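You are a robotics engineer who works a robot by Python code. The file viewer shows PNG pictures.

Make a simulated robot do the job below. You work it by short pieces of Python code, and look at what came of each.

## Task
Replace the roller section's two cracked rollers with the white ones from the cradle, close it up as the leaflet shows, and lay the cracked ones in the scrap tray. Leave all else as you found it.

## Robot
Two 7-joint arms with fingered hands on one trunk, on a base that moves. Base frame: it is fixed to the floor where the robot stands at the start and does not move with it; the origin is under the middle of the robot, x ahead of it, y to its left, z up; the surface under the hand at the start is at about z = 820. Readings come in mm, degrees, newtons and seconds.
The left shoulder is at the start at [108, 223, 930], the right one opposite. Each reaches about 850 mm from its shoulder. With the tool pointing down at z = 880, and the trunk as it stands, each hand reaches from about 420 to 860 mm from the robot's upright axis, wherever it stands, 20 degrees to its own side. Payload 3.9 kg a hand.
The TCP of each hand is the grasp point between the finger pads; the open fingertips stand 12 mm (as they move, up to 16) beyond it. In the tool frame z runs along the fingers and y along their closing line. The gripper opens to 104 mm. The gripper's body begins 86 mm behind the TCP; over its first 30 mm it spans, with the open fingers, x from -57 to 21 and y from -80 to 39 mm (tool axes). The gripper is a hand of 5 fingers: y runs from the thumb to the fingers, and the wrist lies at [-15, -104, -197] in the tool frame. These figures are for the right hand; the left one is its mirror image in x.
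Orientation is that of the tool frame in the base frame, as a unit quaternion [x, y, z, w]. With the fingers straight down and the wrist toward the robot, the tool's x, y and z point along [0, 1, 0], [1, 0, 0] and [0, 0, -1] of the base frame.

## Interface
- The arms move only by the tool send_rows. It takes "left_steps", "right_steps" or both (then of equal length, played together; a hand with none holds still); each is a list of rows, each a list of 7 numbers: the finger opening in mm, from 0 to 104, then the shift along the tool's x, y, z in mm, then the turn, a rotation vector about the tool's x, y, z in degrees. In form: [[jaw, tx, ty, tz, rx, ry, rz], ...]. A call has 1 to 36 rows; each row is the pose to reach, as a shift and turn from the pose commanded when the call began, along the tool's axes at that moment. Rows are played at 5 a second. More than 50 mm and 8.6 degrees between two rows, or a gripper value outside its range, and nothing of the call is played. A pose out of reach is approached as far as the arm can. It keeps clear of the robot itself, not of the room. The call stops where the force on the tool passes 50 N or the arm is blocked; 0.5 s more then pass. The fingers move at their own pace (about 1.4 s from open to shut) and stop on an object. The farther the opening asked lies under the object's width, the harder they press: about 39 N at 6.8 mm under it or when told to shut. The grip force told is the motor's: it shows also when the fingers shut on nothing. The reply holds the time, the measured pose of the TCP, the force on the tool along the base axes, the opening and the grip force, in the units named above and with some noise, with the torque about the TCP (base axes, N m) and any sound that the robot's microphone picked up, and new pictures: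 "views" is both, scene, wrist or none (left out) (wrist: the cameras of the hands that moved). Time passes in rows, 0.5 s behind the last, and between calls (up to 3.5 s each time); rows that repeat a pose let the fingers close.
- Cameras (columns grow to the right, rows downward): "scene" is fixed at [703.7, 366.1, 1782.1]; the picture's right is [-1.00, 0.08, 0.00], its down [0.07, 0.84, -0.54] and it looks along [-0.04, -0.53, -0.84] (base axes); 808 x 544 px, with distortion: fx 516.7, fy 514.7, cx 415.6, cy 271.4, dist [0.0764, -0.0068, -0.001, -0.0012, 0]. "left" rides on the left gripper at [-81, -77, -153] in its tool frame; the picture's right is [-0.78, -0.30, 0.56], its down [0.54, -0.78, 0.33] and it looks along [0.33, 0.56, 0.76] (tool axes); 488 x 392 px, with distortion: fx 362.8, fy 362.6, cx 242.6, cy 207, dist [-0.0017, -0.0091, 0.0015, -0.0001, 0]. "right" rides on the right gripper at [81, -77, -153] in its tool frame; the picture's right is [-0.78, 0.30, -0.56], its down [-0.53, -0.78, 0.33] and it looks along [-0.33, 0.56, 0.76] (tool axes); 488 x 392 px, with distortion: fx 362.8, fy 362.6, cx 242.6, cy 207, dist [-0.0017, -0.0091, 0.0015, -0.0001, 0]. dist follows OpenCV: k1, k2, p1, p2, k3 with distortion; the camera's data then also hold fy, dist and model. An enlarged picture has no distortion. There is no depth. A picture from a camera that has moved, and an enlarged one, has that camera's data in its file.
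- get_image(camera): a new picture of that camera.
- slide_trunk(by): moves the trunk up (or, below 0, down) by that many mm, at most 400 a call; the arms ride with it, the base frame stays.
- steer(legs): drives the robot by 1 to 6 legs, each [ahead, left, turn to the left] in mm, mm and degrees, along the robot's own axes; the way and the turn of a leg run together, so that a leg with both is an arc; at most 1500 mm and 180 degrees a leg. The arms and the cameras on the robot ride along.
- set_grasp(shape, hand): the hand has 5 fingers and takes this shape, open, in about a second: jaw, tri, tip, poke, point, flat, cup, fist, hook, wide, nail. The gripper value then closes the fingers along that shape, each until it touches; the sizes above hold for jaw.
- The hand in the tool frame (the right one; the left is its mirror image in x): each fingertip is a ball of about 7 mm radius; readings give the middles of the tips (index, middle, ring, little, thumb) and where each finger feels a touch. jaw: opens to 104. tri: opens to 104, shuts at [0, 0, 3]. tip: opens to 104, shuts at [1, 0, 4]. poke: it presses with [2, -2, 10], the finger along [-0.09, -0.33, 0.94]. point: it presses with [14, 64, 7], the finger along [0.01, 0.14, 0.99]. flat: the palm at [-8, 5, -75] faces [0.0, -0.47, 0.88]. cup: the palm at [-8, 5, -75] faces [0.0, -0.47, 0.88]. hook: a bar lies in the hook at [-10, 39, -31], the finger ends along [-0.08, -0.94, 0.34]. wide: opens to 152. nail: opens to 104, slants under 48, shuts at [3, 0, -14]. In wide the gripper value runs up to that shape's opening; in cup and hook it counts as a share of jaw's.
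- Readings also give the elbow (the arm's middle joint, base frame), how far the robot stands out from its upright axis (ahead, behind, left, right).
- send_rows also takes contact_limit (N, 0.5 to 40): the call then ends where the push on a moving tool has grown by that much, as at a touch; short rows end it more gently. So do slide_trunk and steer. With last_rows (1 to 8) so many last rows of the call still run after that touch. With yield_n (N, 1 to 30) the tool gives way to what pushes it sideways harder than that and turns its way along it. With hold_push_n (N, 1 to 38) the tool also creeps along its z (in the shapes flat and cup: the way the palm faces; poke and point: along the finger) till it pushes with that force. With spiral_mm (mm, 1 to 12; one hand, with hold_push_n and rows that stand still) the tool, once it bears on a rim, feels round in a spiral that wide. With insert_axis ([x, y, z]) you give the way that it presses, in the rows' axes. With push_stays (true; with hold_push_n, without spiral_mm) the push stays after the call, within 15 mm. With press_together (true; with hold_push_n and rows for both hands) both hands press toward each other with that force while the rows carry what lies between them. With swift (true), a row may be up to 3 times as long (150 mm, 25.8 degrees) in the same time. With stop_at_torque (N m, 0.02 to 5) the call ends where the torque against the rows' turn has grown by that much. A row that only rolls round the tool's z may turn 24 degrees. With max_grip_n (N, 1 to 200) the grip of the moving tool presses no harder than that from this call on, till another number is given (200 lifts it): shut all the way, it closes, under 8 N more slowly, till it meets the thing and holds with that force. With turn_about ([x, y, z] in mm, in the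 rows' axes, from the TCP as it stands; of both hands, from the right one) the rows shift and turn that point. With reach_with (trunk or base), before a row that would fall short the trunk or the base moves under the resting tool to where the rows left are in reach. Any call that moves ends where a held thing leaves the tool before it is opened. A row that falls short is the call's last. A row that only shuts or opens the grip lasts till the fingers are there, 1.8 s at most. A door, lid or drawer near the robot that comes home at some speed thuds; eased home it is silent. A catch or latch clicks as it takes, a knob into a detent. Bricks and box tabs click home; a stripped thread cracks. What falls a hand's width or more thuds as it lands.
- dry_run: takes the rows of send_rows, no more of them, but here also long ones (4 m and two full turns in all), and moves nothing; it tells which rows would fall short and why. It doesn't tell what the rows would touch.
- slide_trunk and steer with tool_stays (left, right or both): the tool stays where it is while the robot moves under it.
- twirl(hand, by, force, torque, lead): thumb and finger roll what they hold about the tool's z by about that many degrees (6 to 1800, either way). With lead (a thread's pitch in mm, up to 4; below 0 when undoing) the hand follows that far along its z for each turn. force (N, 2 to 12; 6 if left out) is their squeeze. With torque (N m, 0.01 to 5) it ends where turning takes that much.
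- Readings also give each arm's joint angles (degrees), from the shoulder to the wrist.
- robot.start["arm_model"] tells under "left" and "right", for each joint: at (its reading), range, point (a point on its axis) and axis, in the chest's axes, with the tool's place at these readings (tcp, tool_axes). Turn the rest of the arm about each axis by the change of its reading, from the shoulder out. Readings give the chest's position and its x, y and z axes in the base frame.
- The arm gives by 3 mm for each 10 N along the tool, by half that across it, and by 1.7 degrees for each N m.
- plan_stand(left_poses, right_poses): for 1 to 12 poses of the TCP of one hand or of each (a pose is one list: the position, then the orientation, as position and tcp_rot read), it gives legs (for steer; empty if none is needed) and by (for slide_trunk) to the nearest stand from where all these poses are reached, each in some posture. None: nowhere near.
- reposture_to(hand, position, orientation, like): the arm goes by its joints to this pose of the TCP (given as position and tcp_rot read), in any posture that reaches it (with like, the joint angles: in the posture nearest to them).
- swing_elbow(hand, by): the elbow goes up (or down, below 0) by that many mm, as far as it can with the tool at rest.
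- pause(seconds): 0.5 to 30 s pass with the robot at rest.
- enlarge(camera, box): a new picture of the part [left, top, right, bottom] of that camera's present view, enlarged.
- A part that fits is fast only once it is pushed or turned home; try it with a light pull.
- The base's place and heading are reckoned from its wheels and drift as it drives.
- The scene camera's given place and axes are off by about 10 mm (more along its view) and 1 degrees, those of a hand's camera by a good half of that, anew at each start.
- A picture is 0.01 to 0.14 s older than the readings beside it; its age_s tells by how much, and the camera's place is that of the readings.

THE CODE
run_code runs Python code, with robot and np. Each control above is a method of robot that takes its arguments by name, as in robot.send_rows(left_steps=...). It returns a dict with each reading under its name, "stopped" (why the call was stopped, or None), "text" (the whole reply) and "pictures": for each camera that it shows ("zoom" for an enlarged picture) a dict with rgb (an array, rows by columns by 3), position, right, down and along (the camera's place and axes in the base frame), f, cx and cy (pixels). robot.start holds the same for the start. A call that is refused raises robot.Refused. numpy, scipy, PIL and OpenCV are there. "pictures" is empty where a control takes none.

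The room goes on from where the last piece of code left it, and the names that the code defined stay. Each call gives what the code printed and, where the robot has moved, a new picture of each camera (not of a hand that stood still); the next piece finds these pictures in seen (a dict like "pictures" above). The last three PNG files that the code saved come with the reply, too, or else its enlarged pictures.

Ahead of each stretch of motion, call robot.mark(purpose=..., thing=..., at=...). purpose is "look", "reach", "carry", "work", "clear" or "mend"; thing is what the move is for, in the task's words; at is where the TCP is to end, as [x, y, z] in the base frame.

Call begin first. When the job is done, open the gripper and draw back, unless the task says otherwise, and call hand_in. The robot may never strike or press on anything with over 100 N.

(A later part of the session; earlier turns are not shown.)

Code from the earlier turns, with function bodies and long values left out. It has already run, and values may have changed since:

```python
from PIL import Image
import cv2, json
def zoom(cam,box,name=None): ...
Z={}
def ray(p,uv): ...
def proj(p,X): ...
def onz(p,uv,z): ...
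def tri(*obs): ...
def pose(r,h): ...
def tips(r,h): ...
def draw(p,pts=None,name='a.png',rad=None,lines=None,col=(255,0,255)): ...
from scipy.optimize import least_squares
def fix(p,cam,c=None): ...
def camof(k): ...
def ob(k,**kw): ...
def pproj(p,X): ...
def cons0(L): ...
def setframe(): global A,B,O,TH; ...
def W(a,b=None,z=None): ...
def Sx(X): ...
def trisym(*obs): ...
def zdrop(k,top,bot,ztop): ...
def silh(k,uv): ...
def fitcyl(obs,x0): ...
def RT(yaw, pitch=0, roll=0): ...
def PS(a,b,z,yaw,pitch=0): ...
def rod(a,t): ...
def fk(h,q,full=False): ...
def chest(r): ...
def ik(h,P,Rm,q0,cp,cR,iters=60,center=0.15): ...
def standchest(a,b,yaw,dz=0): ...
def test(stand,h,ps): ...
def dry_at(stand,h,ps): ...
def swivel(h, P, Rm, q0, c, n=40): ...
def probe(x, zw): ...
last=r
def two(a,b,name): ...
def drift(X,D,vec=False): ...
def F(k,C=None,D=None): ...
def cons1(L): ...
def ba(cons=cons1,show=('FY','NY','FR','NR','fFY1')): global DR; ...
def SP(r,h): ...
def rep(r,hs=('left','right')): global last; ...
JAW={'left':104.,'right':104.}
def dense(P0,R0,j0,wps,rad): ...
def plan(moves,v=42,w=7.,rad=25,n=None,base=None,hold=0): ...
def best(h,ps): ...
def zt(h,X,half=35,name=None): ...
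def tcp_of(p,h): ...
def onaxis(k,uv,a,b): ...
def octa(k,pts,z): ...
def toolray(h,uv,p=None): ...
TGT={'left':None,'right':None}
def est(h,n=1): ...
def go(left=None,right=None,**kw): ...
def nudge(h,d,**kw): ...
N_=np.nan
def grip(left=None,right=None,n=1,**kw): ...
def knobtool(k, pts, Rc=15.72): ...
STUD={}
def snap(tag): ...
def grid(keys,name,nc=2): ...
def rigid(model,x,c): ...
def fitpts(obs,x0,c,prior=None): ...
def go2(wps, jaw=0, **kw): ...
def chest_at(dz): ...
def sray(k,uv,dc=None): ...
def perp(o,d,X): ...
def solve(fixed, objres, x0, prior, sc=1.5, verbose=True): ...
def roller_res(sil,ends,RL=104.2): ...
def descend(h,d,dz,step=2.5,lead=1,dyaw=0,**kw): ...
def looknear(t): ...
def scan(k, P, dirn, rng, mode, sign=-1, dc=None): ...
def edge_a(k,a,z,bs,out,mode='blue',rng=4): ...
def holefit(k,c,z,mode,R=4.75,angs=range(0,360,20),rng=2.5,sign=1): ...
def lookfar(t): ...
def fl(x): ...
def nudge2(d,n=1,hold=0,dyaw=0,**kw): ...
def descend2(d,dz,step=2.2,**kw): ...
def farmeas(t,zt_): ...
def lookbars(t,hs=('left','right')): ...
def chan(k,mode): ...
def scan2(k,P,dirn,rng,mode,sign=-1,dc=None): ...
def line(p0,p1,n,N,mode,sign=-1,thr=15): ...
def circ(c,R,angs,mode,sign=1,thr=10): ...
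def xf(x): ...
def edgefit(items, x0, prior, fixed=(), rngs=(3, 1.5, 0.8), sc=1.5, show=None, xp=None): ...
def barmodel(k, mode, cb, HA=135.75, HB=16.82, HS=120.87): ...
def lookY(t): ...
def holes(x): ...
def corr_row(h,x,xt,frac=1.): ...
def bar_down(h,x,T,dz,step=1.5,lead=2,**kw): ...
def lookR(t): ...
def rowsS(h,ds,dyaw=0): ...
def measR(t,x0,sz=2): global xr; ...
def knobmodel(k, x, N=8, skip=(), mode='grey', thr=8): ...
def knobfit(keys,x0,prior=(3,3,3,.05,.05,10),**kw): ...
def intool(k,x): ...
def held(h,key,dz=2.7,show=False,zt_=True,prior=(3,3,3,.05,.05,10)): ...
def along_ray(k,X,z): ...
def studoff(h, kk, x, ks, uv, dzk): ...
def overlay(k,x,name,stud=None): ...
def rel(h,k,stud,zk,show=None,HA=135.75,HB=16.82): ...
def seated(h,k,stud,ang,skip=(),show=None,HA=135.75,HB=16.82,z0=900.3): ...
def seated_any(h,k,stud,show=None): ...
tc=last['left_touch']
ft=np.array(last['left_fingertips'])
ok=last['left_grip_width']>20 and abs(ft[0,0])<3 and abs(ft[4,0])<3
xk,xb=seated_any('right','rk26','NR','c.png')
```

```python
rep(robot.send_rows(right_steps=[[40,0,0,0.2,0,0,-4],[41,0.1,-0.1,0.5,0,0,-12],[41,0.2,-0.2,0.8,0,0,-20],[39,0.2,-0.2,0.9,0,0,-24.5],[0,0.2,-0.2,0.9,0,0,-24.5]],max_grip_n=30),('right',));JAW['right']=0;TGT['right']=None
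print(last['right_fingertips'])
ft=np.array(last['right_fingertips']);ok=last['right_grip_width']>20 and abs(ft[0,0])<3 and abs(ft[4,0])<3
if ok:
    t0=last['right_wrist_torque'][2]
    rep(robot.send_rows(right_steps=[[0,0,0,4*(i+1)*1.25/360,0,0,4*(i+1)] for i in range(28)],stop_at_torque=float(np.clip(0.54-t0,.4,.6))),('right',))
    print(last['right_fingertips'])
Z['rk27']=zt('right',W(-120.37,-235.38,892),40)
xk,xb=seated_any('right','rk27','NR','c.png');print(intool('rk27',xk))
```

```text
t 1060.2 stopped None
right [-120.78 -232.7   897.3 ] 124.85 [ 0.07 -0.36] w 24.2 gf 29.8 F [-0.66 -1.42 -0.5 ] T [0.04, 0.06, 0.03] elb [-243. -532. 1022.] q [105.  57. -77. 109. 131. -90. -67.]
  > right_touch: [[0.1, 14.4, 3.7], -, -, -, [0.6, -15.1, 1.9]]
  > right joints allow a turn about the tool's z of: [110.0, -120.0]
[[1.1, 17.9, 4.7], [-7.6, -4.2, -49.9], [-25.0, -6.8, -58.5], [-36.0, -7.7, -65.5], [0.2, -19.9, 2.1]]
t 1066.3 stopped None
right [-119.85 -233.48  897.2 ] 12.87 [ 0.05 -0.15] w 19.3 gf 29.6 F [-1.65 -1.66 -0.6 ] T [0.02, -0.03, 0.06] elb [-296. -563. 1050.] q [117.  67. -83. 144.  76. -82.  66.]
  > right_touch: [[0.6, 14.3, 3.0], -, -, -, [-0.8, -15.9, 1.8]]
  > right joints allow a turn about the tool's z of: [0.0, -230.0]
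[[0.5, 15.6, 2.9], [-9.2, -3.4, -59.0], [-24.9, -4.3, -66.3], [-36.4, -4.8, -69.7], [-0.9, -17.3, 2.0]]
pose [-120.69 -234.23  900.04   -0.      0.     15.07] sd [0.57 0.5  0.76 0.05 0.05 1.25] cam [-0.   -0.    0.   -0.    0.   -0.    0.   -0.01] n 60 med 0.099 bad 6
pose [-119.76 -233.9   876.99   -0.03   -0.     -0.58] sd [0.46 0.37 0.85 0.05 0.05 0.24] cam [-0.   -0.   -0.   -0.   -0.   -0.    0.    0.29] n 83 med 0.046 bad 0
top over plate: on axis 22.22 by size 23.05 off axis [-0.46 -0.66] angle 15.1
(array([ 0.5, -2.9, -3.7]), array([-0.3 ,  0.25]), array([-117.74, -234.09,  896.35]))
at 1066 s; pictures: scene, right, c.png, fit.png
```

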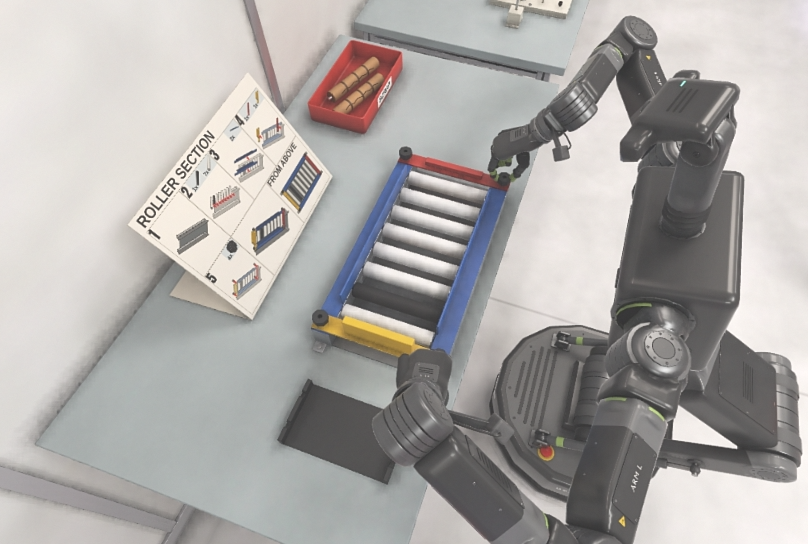

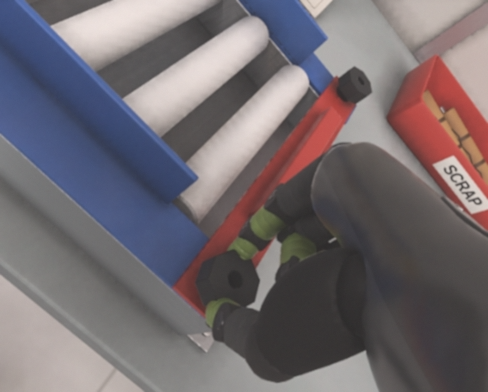

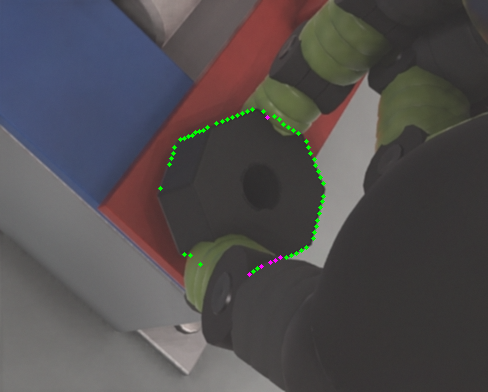

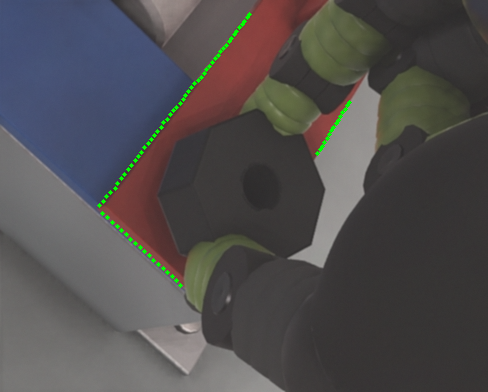

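```python
rows=[[41,0,0,0,0,0,0]]+[[41,0,0,0,0,0,-a] for a in (8,26,46,66,84,92)]+[[39,0,0,0,0,0,-92],[0,0,0,0,0,0,-92]]
rep(robot.send_rows(right_steps=rows,max_grip_n=30),('right',));JAW['right']=0;TGT['right']=None
print(last['right_fingertips'])
ft=np.array(last['right_fingertips']);ok=last['right_grip_width']>19 and abs(ft[0,0])<3 and abs(ft[4,0])<3
if ok:
    t0=last['right_wrist_torque'][2]
    rep(robot.send_rows(right_steps=[[0,0,0,4*(i+1)*1.25/360,0,0,4*(i+1)] for i in range(23)],stop_at_torque=float(np.clip(0.54-t0,.4,.6))),('right',))
    print(last['right_fingertips'])
Z['rk28']=zt('right',W(-120.37,-235.38,892),40)
xk,xb=seated_any('right','rk28','NR','c.png');print(intool('rk28',xk))
```

```text
t 1070.6 stopped None
right [-119.9  -233.39  896.5 ] 104.66 [-0.14 -0.29] w 23.0 gf 29.8 F [-0.1  -0.27 -0.2 ] T [0.05, 0.0, -0.04] elb [-275. -554. 1029.] q [107.  63. -79. 115. 127. -79. -51.]
  > left_mean force: [-0.17, -0.03, -0.25]
  > right_mean force: [-0.04, -0.1, 0.08]
  > right_touch: [[0.8, 13.8, 4.2], -, -, -, [0.6, -15.8, 2.4]]
  > right joints allow a turn about the tool's z of: [90.0, -140.0]
[[0.8, 18.3, 4.8], [-9.4, -4.0, -53.3], [-24.6, -6.7, -60.3], [-35.1, -7.9, -66.7], [-0.5, -20.7, 2.7]]
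t 1077.2 stopped None
right [-119.8  -233.12  896.3 ] 13.6 [ 0.01 -0.51] w 21.3 gf 29.8 F [-1.89 -2.55  0.8 ] T [0.03, 0.01, 0.51] elb [-291. -562. 1055.] q [119.  67. -85. 144.  76. -81.  66.]
  > right_touch: [[1.2, 14.2, 4.3], -, -, -, [-1.6, -15.3, 3.0]]
  > right joints allow a turn about the tool's z of: [0.0, -230.0]
[[2.2, 17.1, 4.1], [-7.7, -2.6, -58.3], [-26.4, -5.2, -64.6], [-37.5, -4.3, -70.8], [-3.8, -19.3, 2.0]]
pose [-122.06 -235.01  898.94    0.      0.     31.81] sd [0.53 0.5  0.73 0.05 0.05 1.36] cam [ 0.   -0.   -0.   -0.    0.   -0.    0.    0.01] n 49 med 0.058 bad 4
pose [-121.44 -234.55  876.44   -0.03   -0.     -0.55] sd [0.46 0.37 0.83 0.05 0.05 0.23] cam [-0.   -0.   -0.    0.    0.   -0.    0.    0.29] n 86 med 0.055 bad 0
top over plate: on axis 22.15 by size 22.49 off axis [-0.41 -0.59] angle 31.8
(array([-0.74, -2.66, -3.04]), array([-0.48, -0.15]), array([-119.65, -233.68,  895.88]))
at 1077 s; pictures: scene, c.png, fit.png
```

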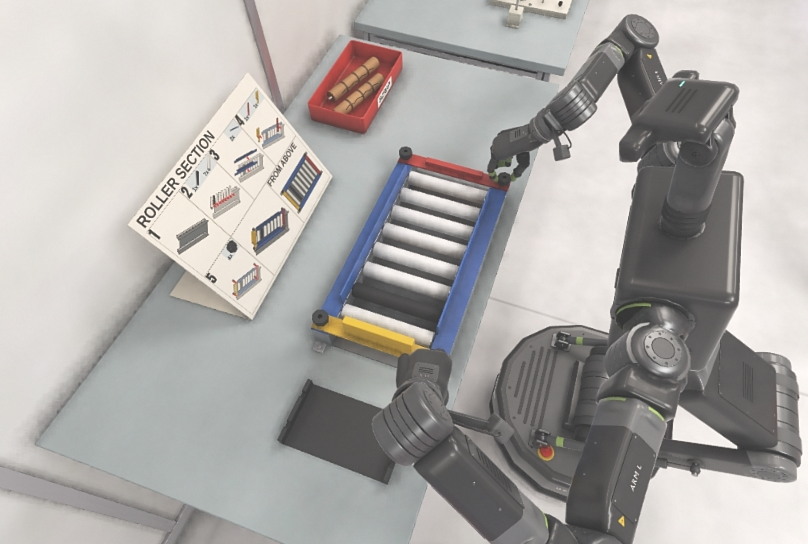

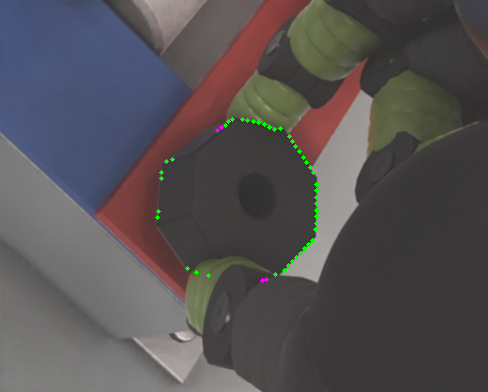

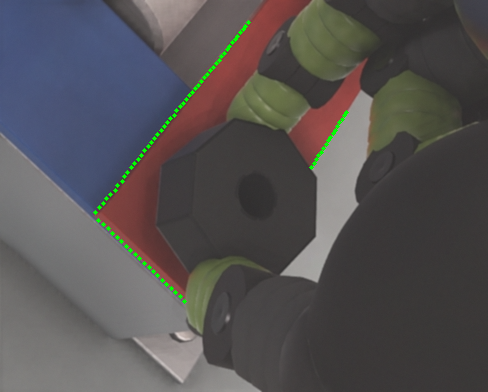

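```python
robot.mark(purpose='clear',thing='knob (near, red bar)',at=[float(x) for x in W(-130,-350,1000)])
grip(right=42)
go(right=[(N_,N_,940,None,46),(-130,-350,1000,70,70)],v=30,w=7,rad=25)
Z['sf1']=zoom('scene',[290,130,530,400],'a.png')
Z['sf2']=zoom('scene',[150,70,340,320],'b.png')
Z['sf3']=zoom('scene',[290,25,420,140],'c.png')
```

```text
t 1078.8 stopped None
right [-118.38 -233.56  896.7 ] 12.87 [-0.15 -0.57] w 43.1 gf 0.0 F [ 0.9  0.2 -0.4] T [0.0, -0.01, 0.01] elb [-294. -561. 1055.] q [119.  66. -85. 144.  76. -82.  67.]
  > left_mean force: [0.05, -0.07, 0.27]
  > right_mean force: [-0.62, -0.24, 0.01]
  > right joints allow a turn about the tool's z of: [0.0, -230.0]
t 1081.5 stopped None
right [-134.73 -351.9  1000.6 ] 69.93 [0.32 0.47] w 68.2 gf 0.1 F [-0.14 -0.18  0.4 ] T [-0.03, 0.04, 0.0] elb [-376. -590. 1037.] q [118.  82. -70. 112. 127. -89. -29.]
  > right joints allow a turn about the tool's z of: [200.0, -140.0]
at 1081 s; pictures: scene, right, a.png, b.png, c.png
```

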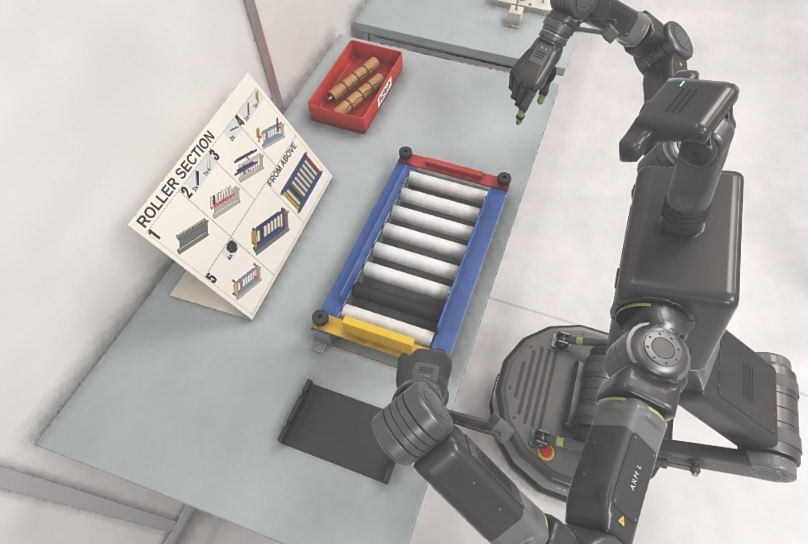

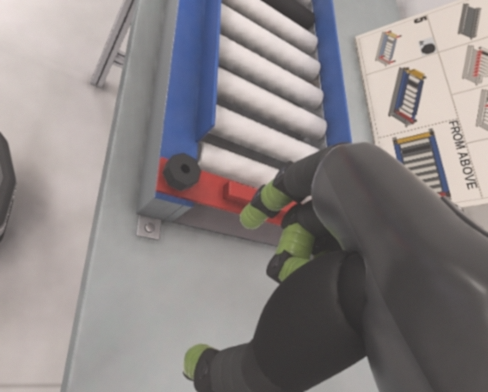

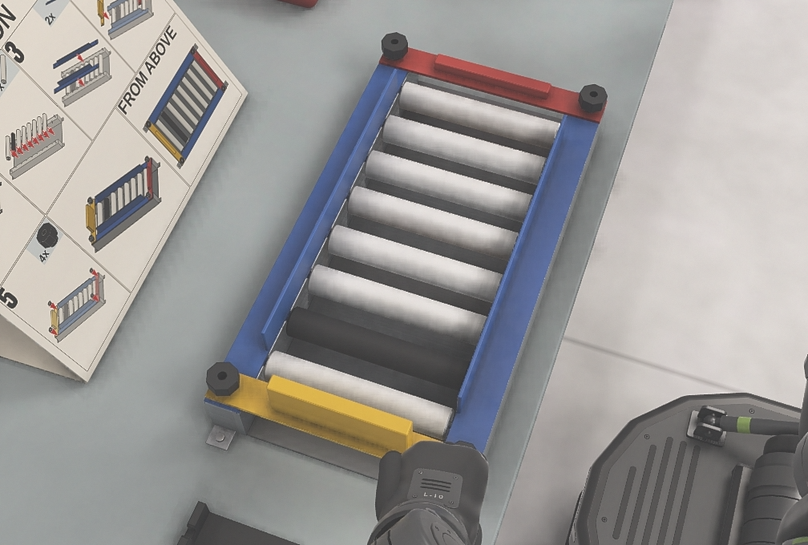

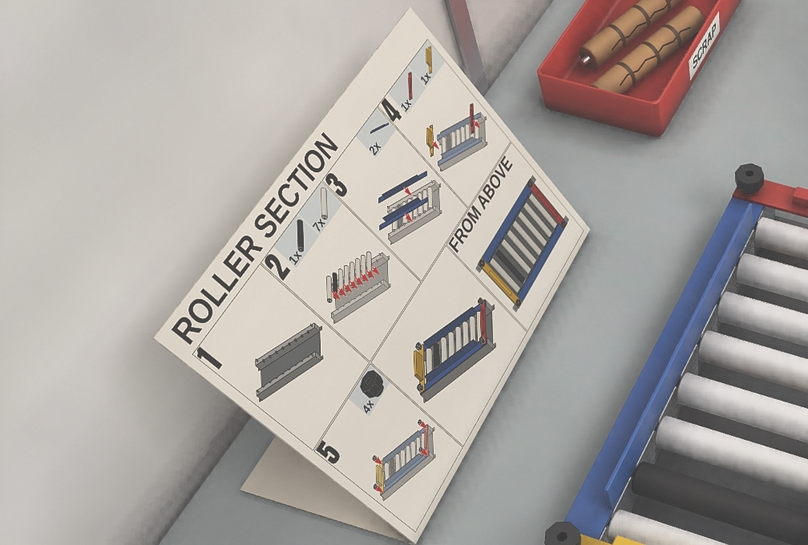

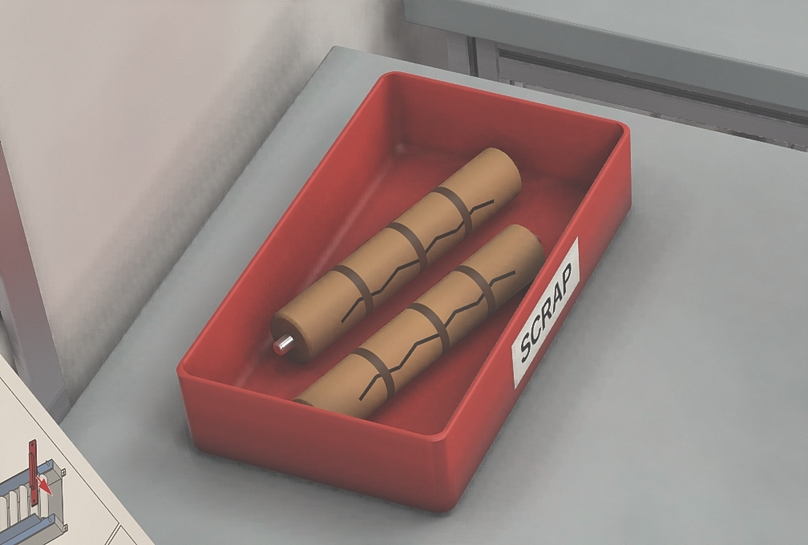

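```python
s0=robot.start['pictures']['scene']['rgb'];s1=robot.get_image(camera='scene')['pictures']['scene']['rgb']
box=(110,20,570,500)
cr=lambda im:cv2.resize(im[box[1]:box[3],box[0]:box[2]],None,fx=1.7,fy=1.7,interpolation=cv2.INTER_CUBIC)
Image.fromarray(np.hstack([cr(s0),cr(s1)])).save('a.png')
ims=[]
for s in ('FY','FR','NR'):
    Z['sz']=zt('scene',W(*STUD[s][:2],890),28);overlay('sz',[*STUD[s][:2],900.3,0,0,{'FY':19.9,'FR':28,'NR':31.8}[s]],'t.png');ims.append(cv2.resize(np.array(Image.open('t.png')),None,fx=.35,fy=.35,interpolation=cv2.INTER_AREA))
H=min(i.shape[0] for i in ims);Image.fromarray(np.hstack([i[:H] for i in ims])).save('b.png')
Z['lz']=zt('left',W(-120.5,234.26,890),40);Image.fromarray(Z['lz']['rgb']).save('c.png')
```

```text
at 1081 s; pictures: t.png, b.png, c.png
```

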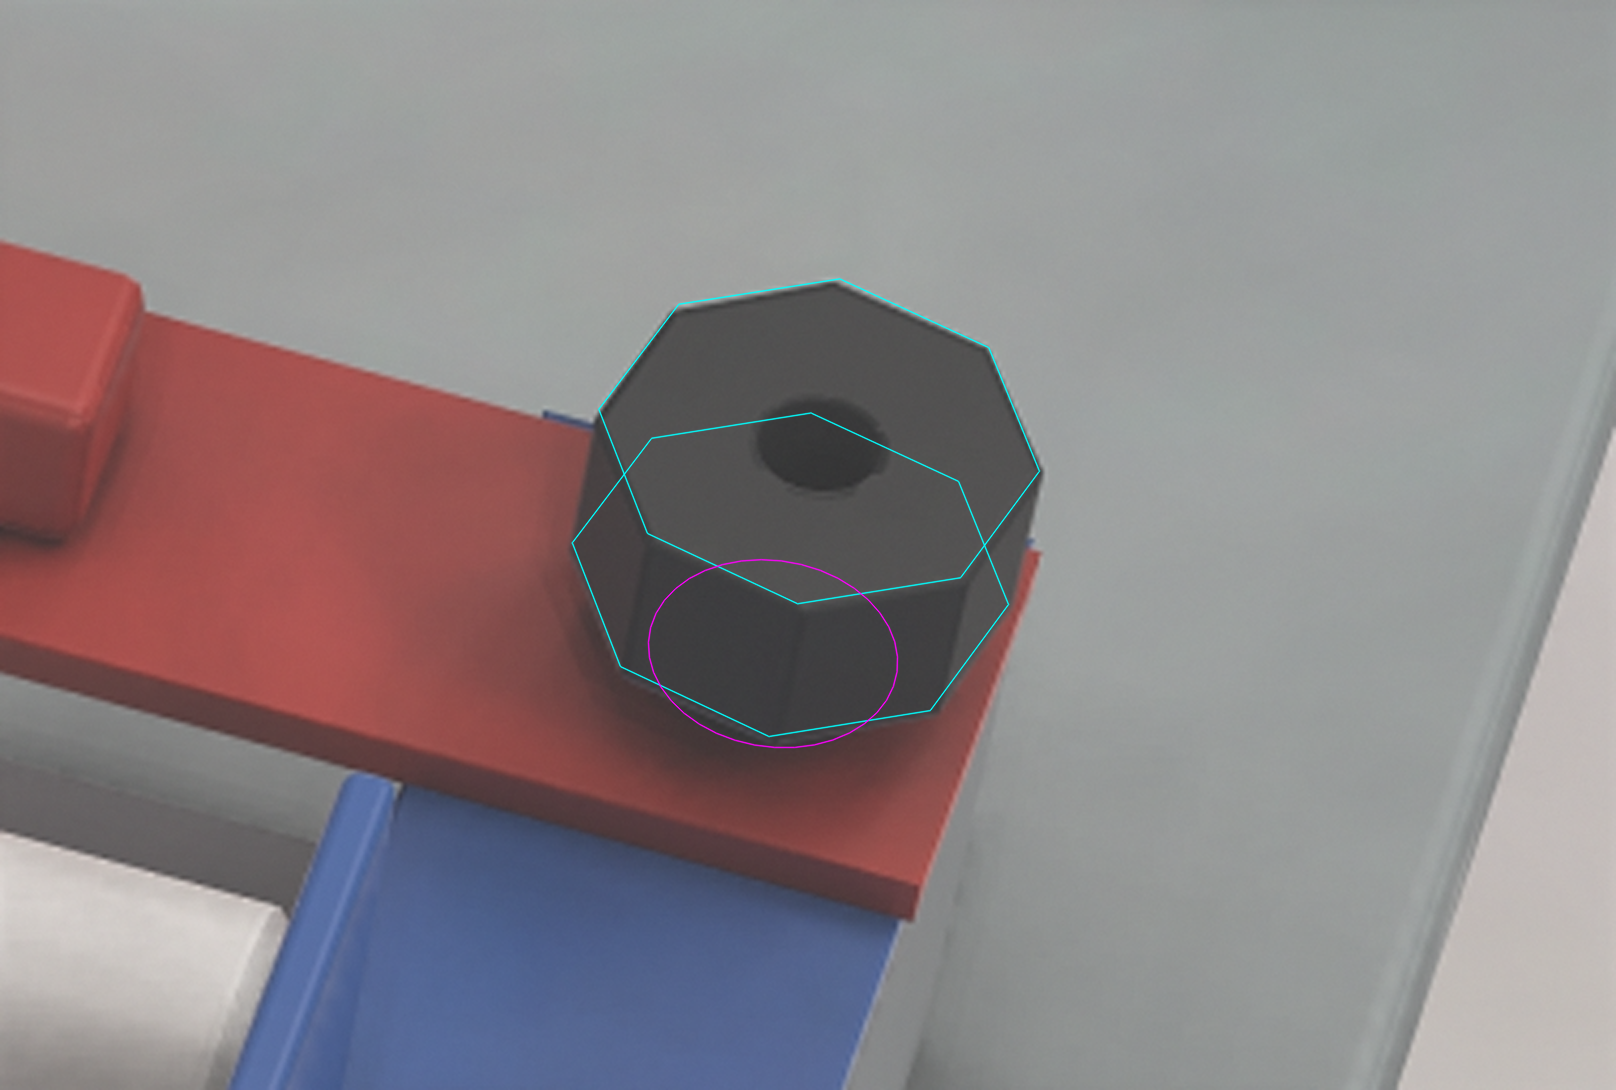

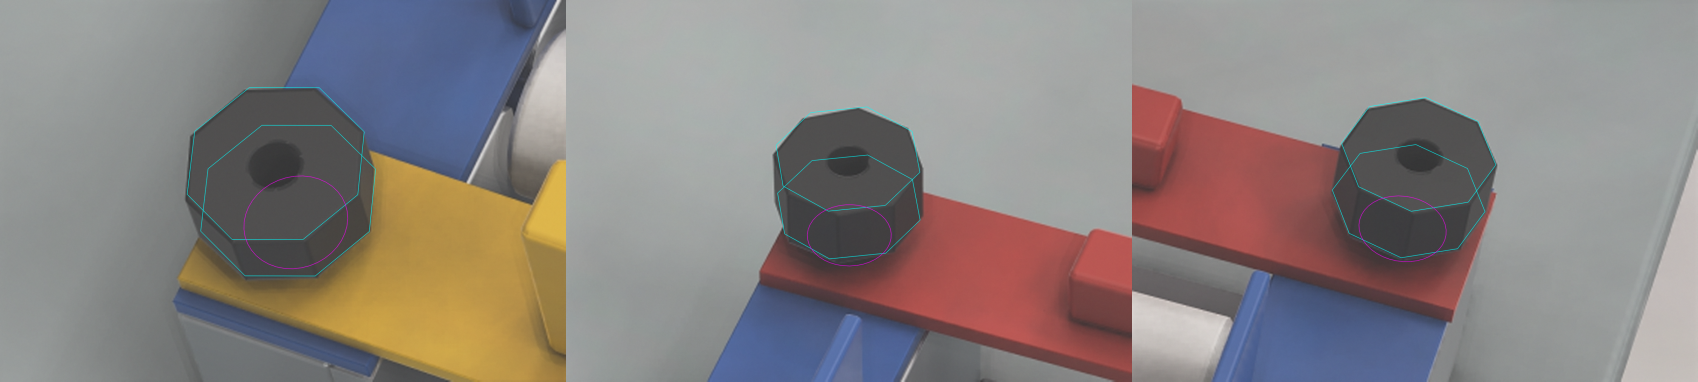

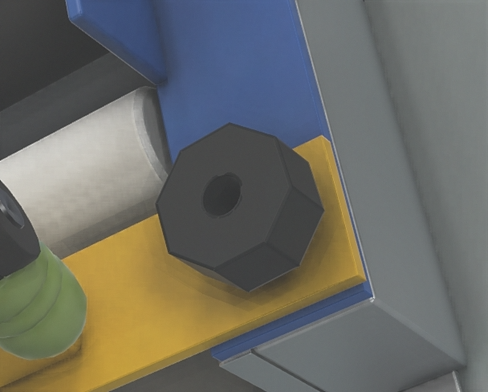

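```python
Image.fromarray(np.hstack([cr(s0),cr(s1)])).save('cmp.png')
```

```text
at 1081 s; pictures: cmp.png
```

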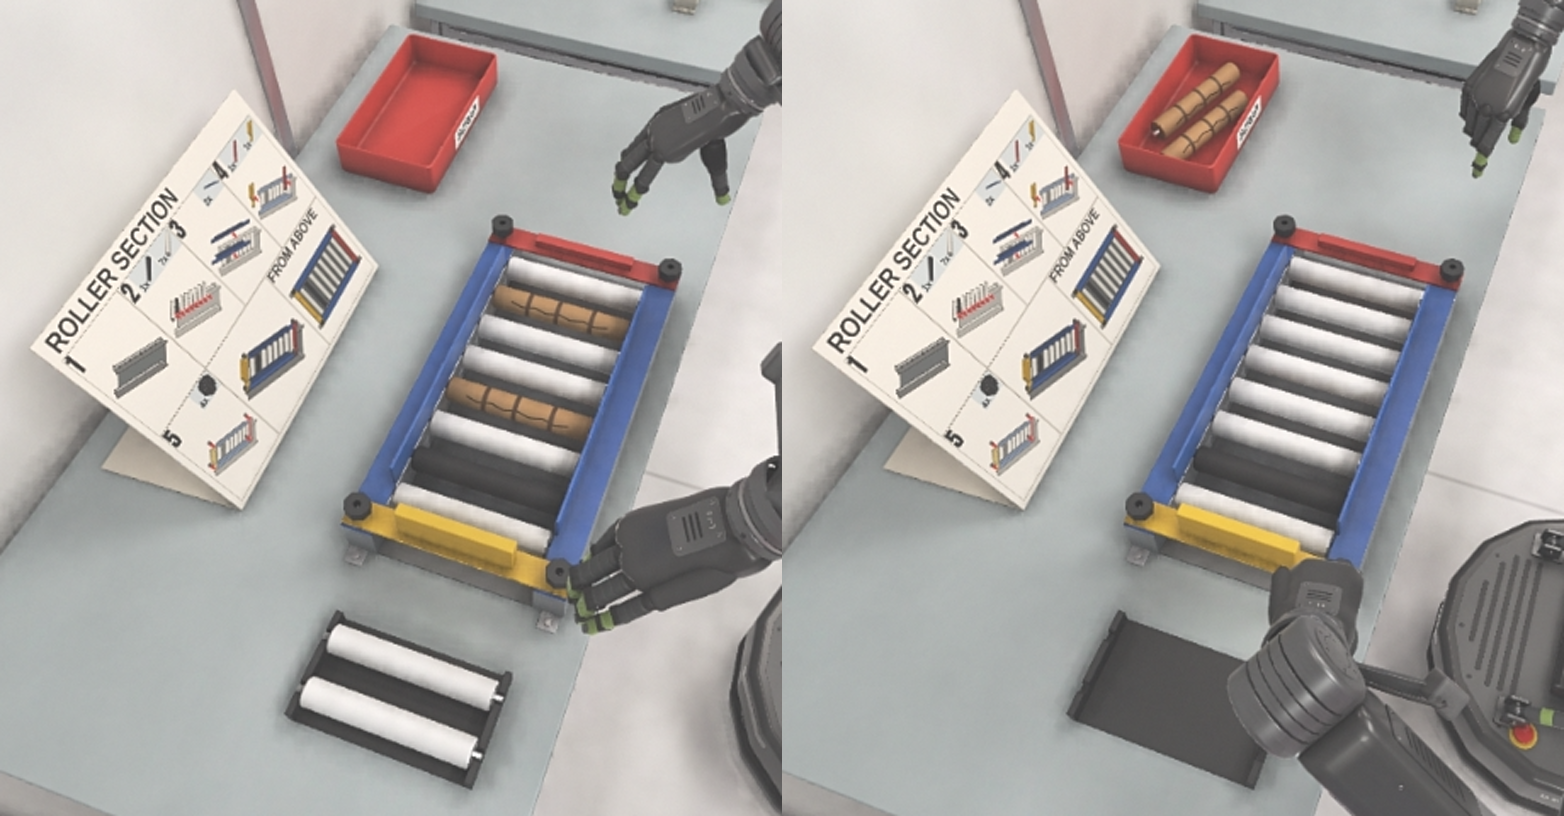

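Request:
hand_in()

```text
Handed in.
```

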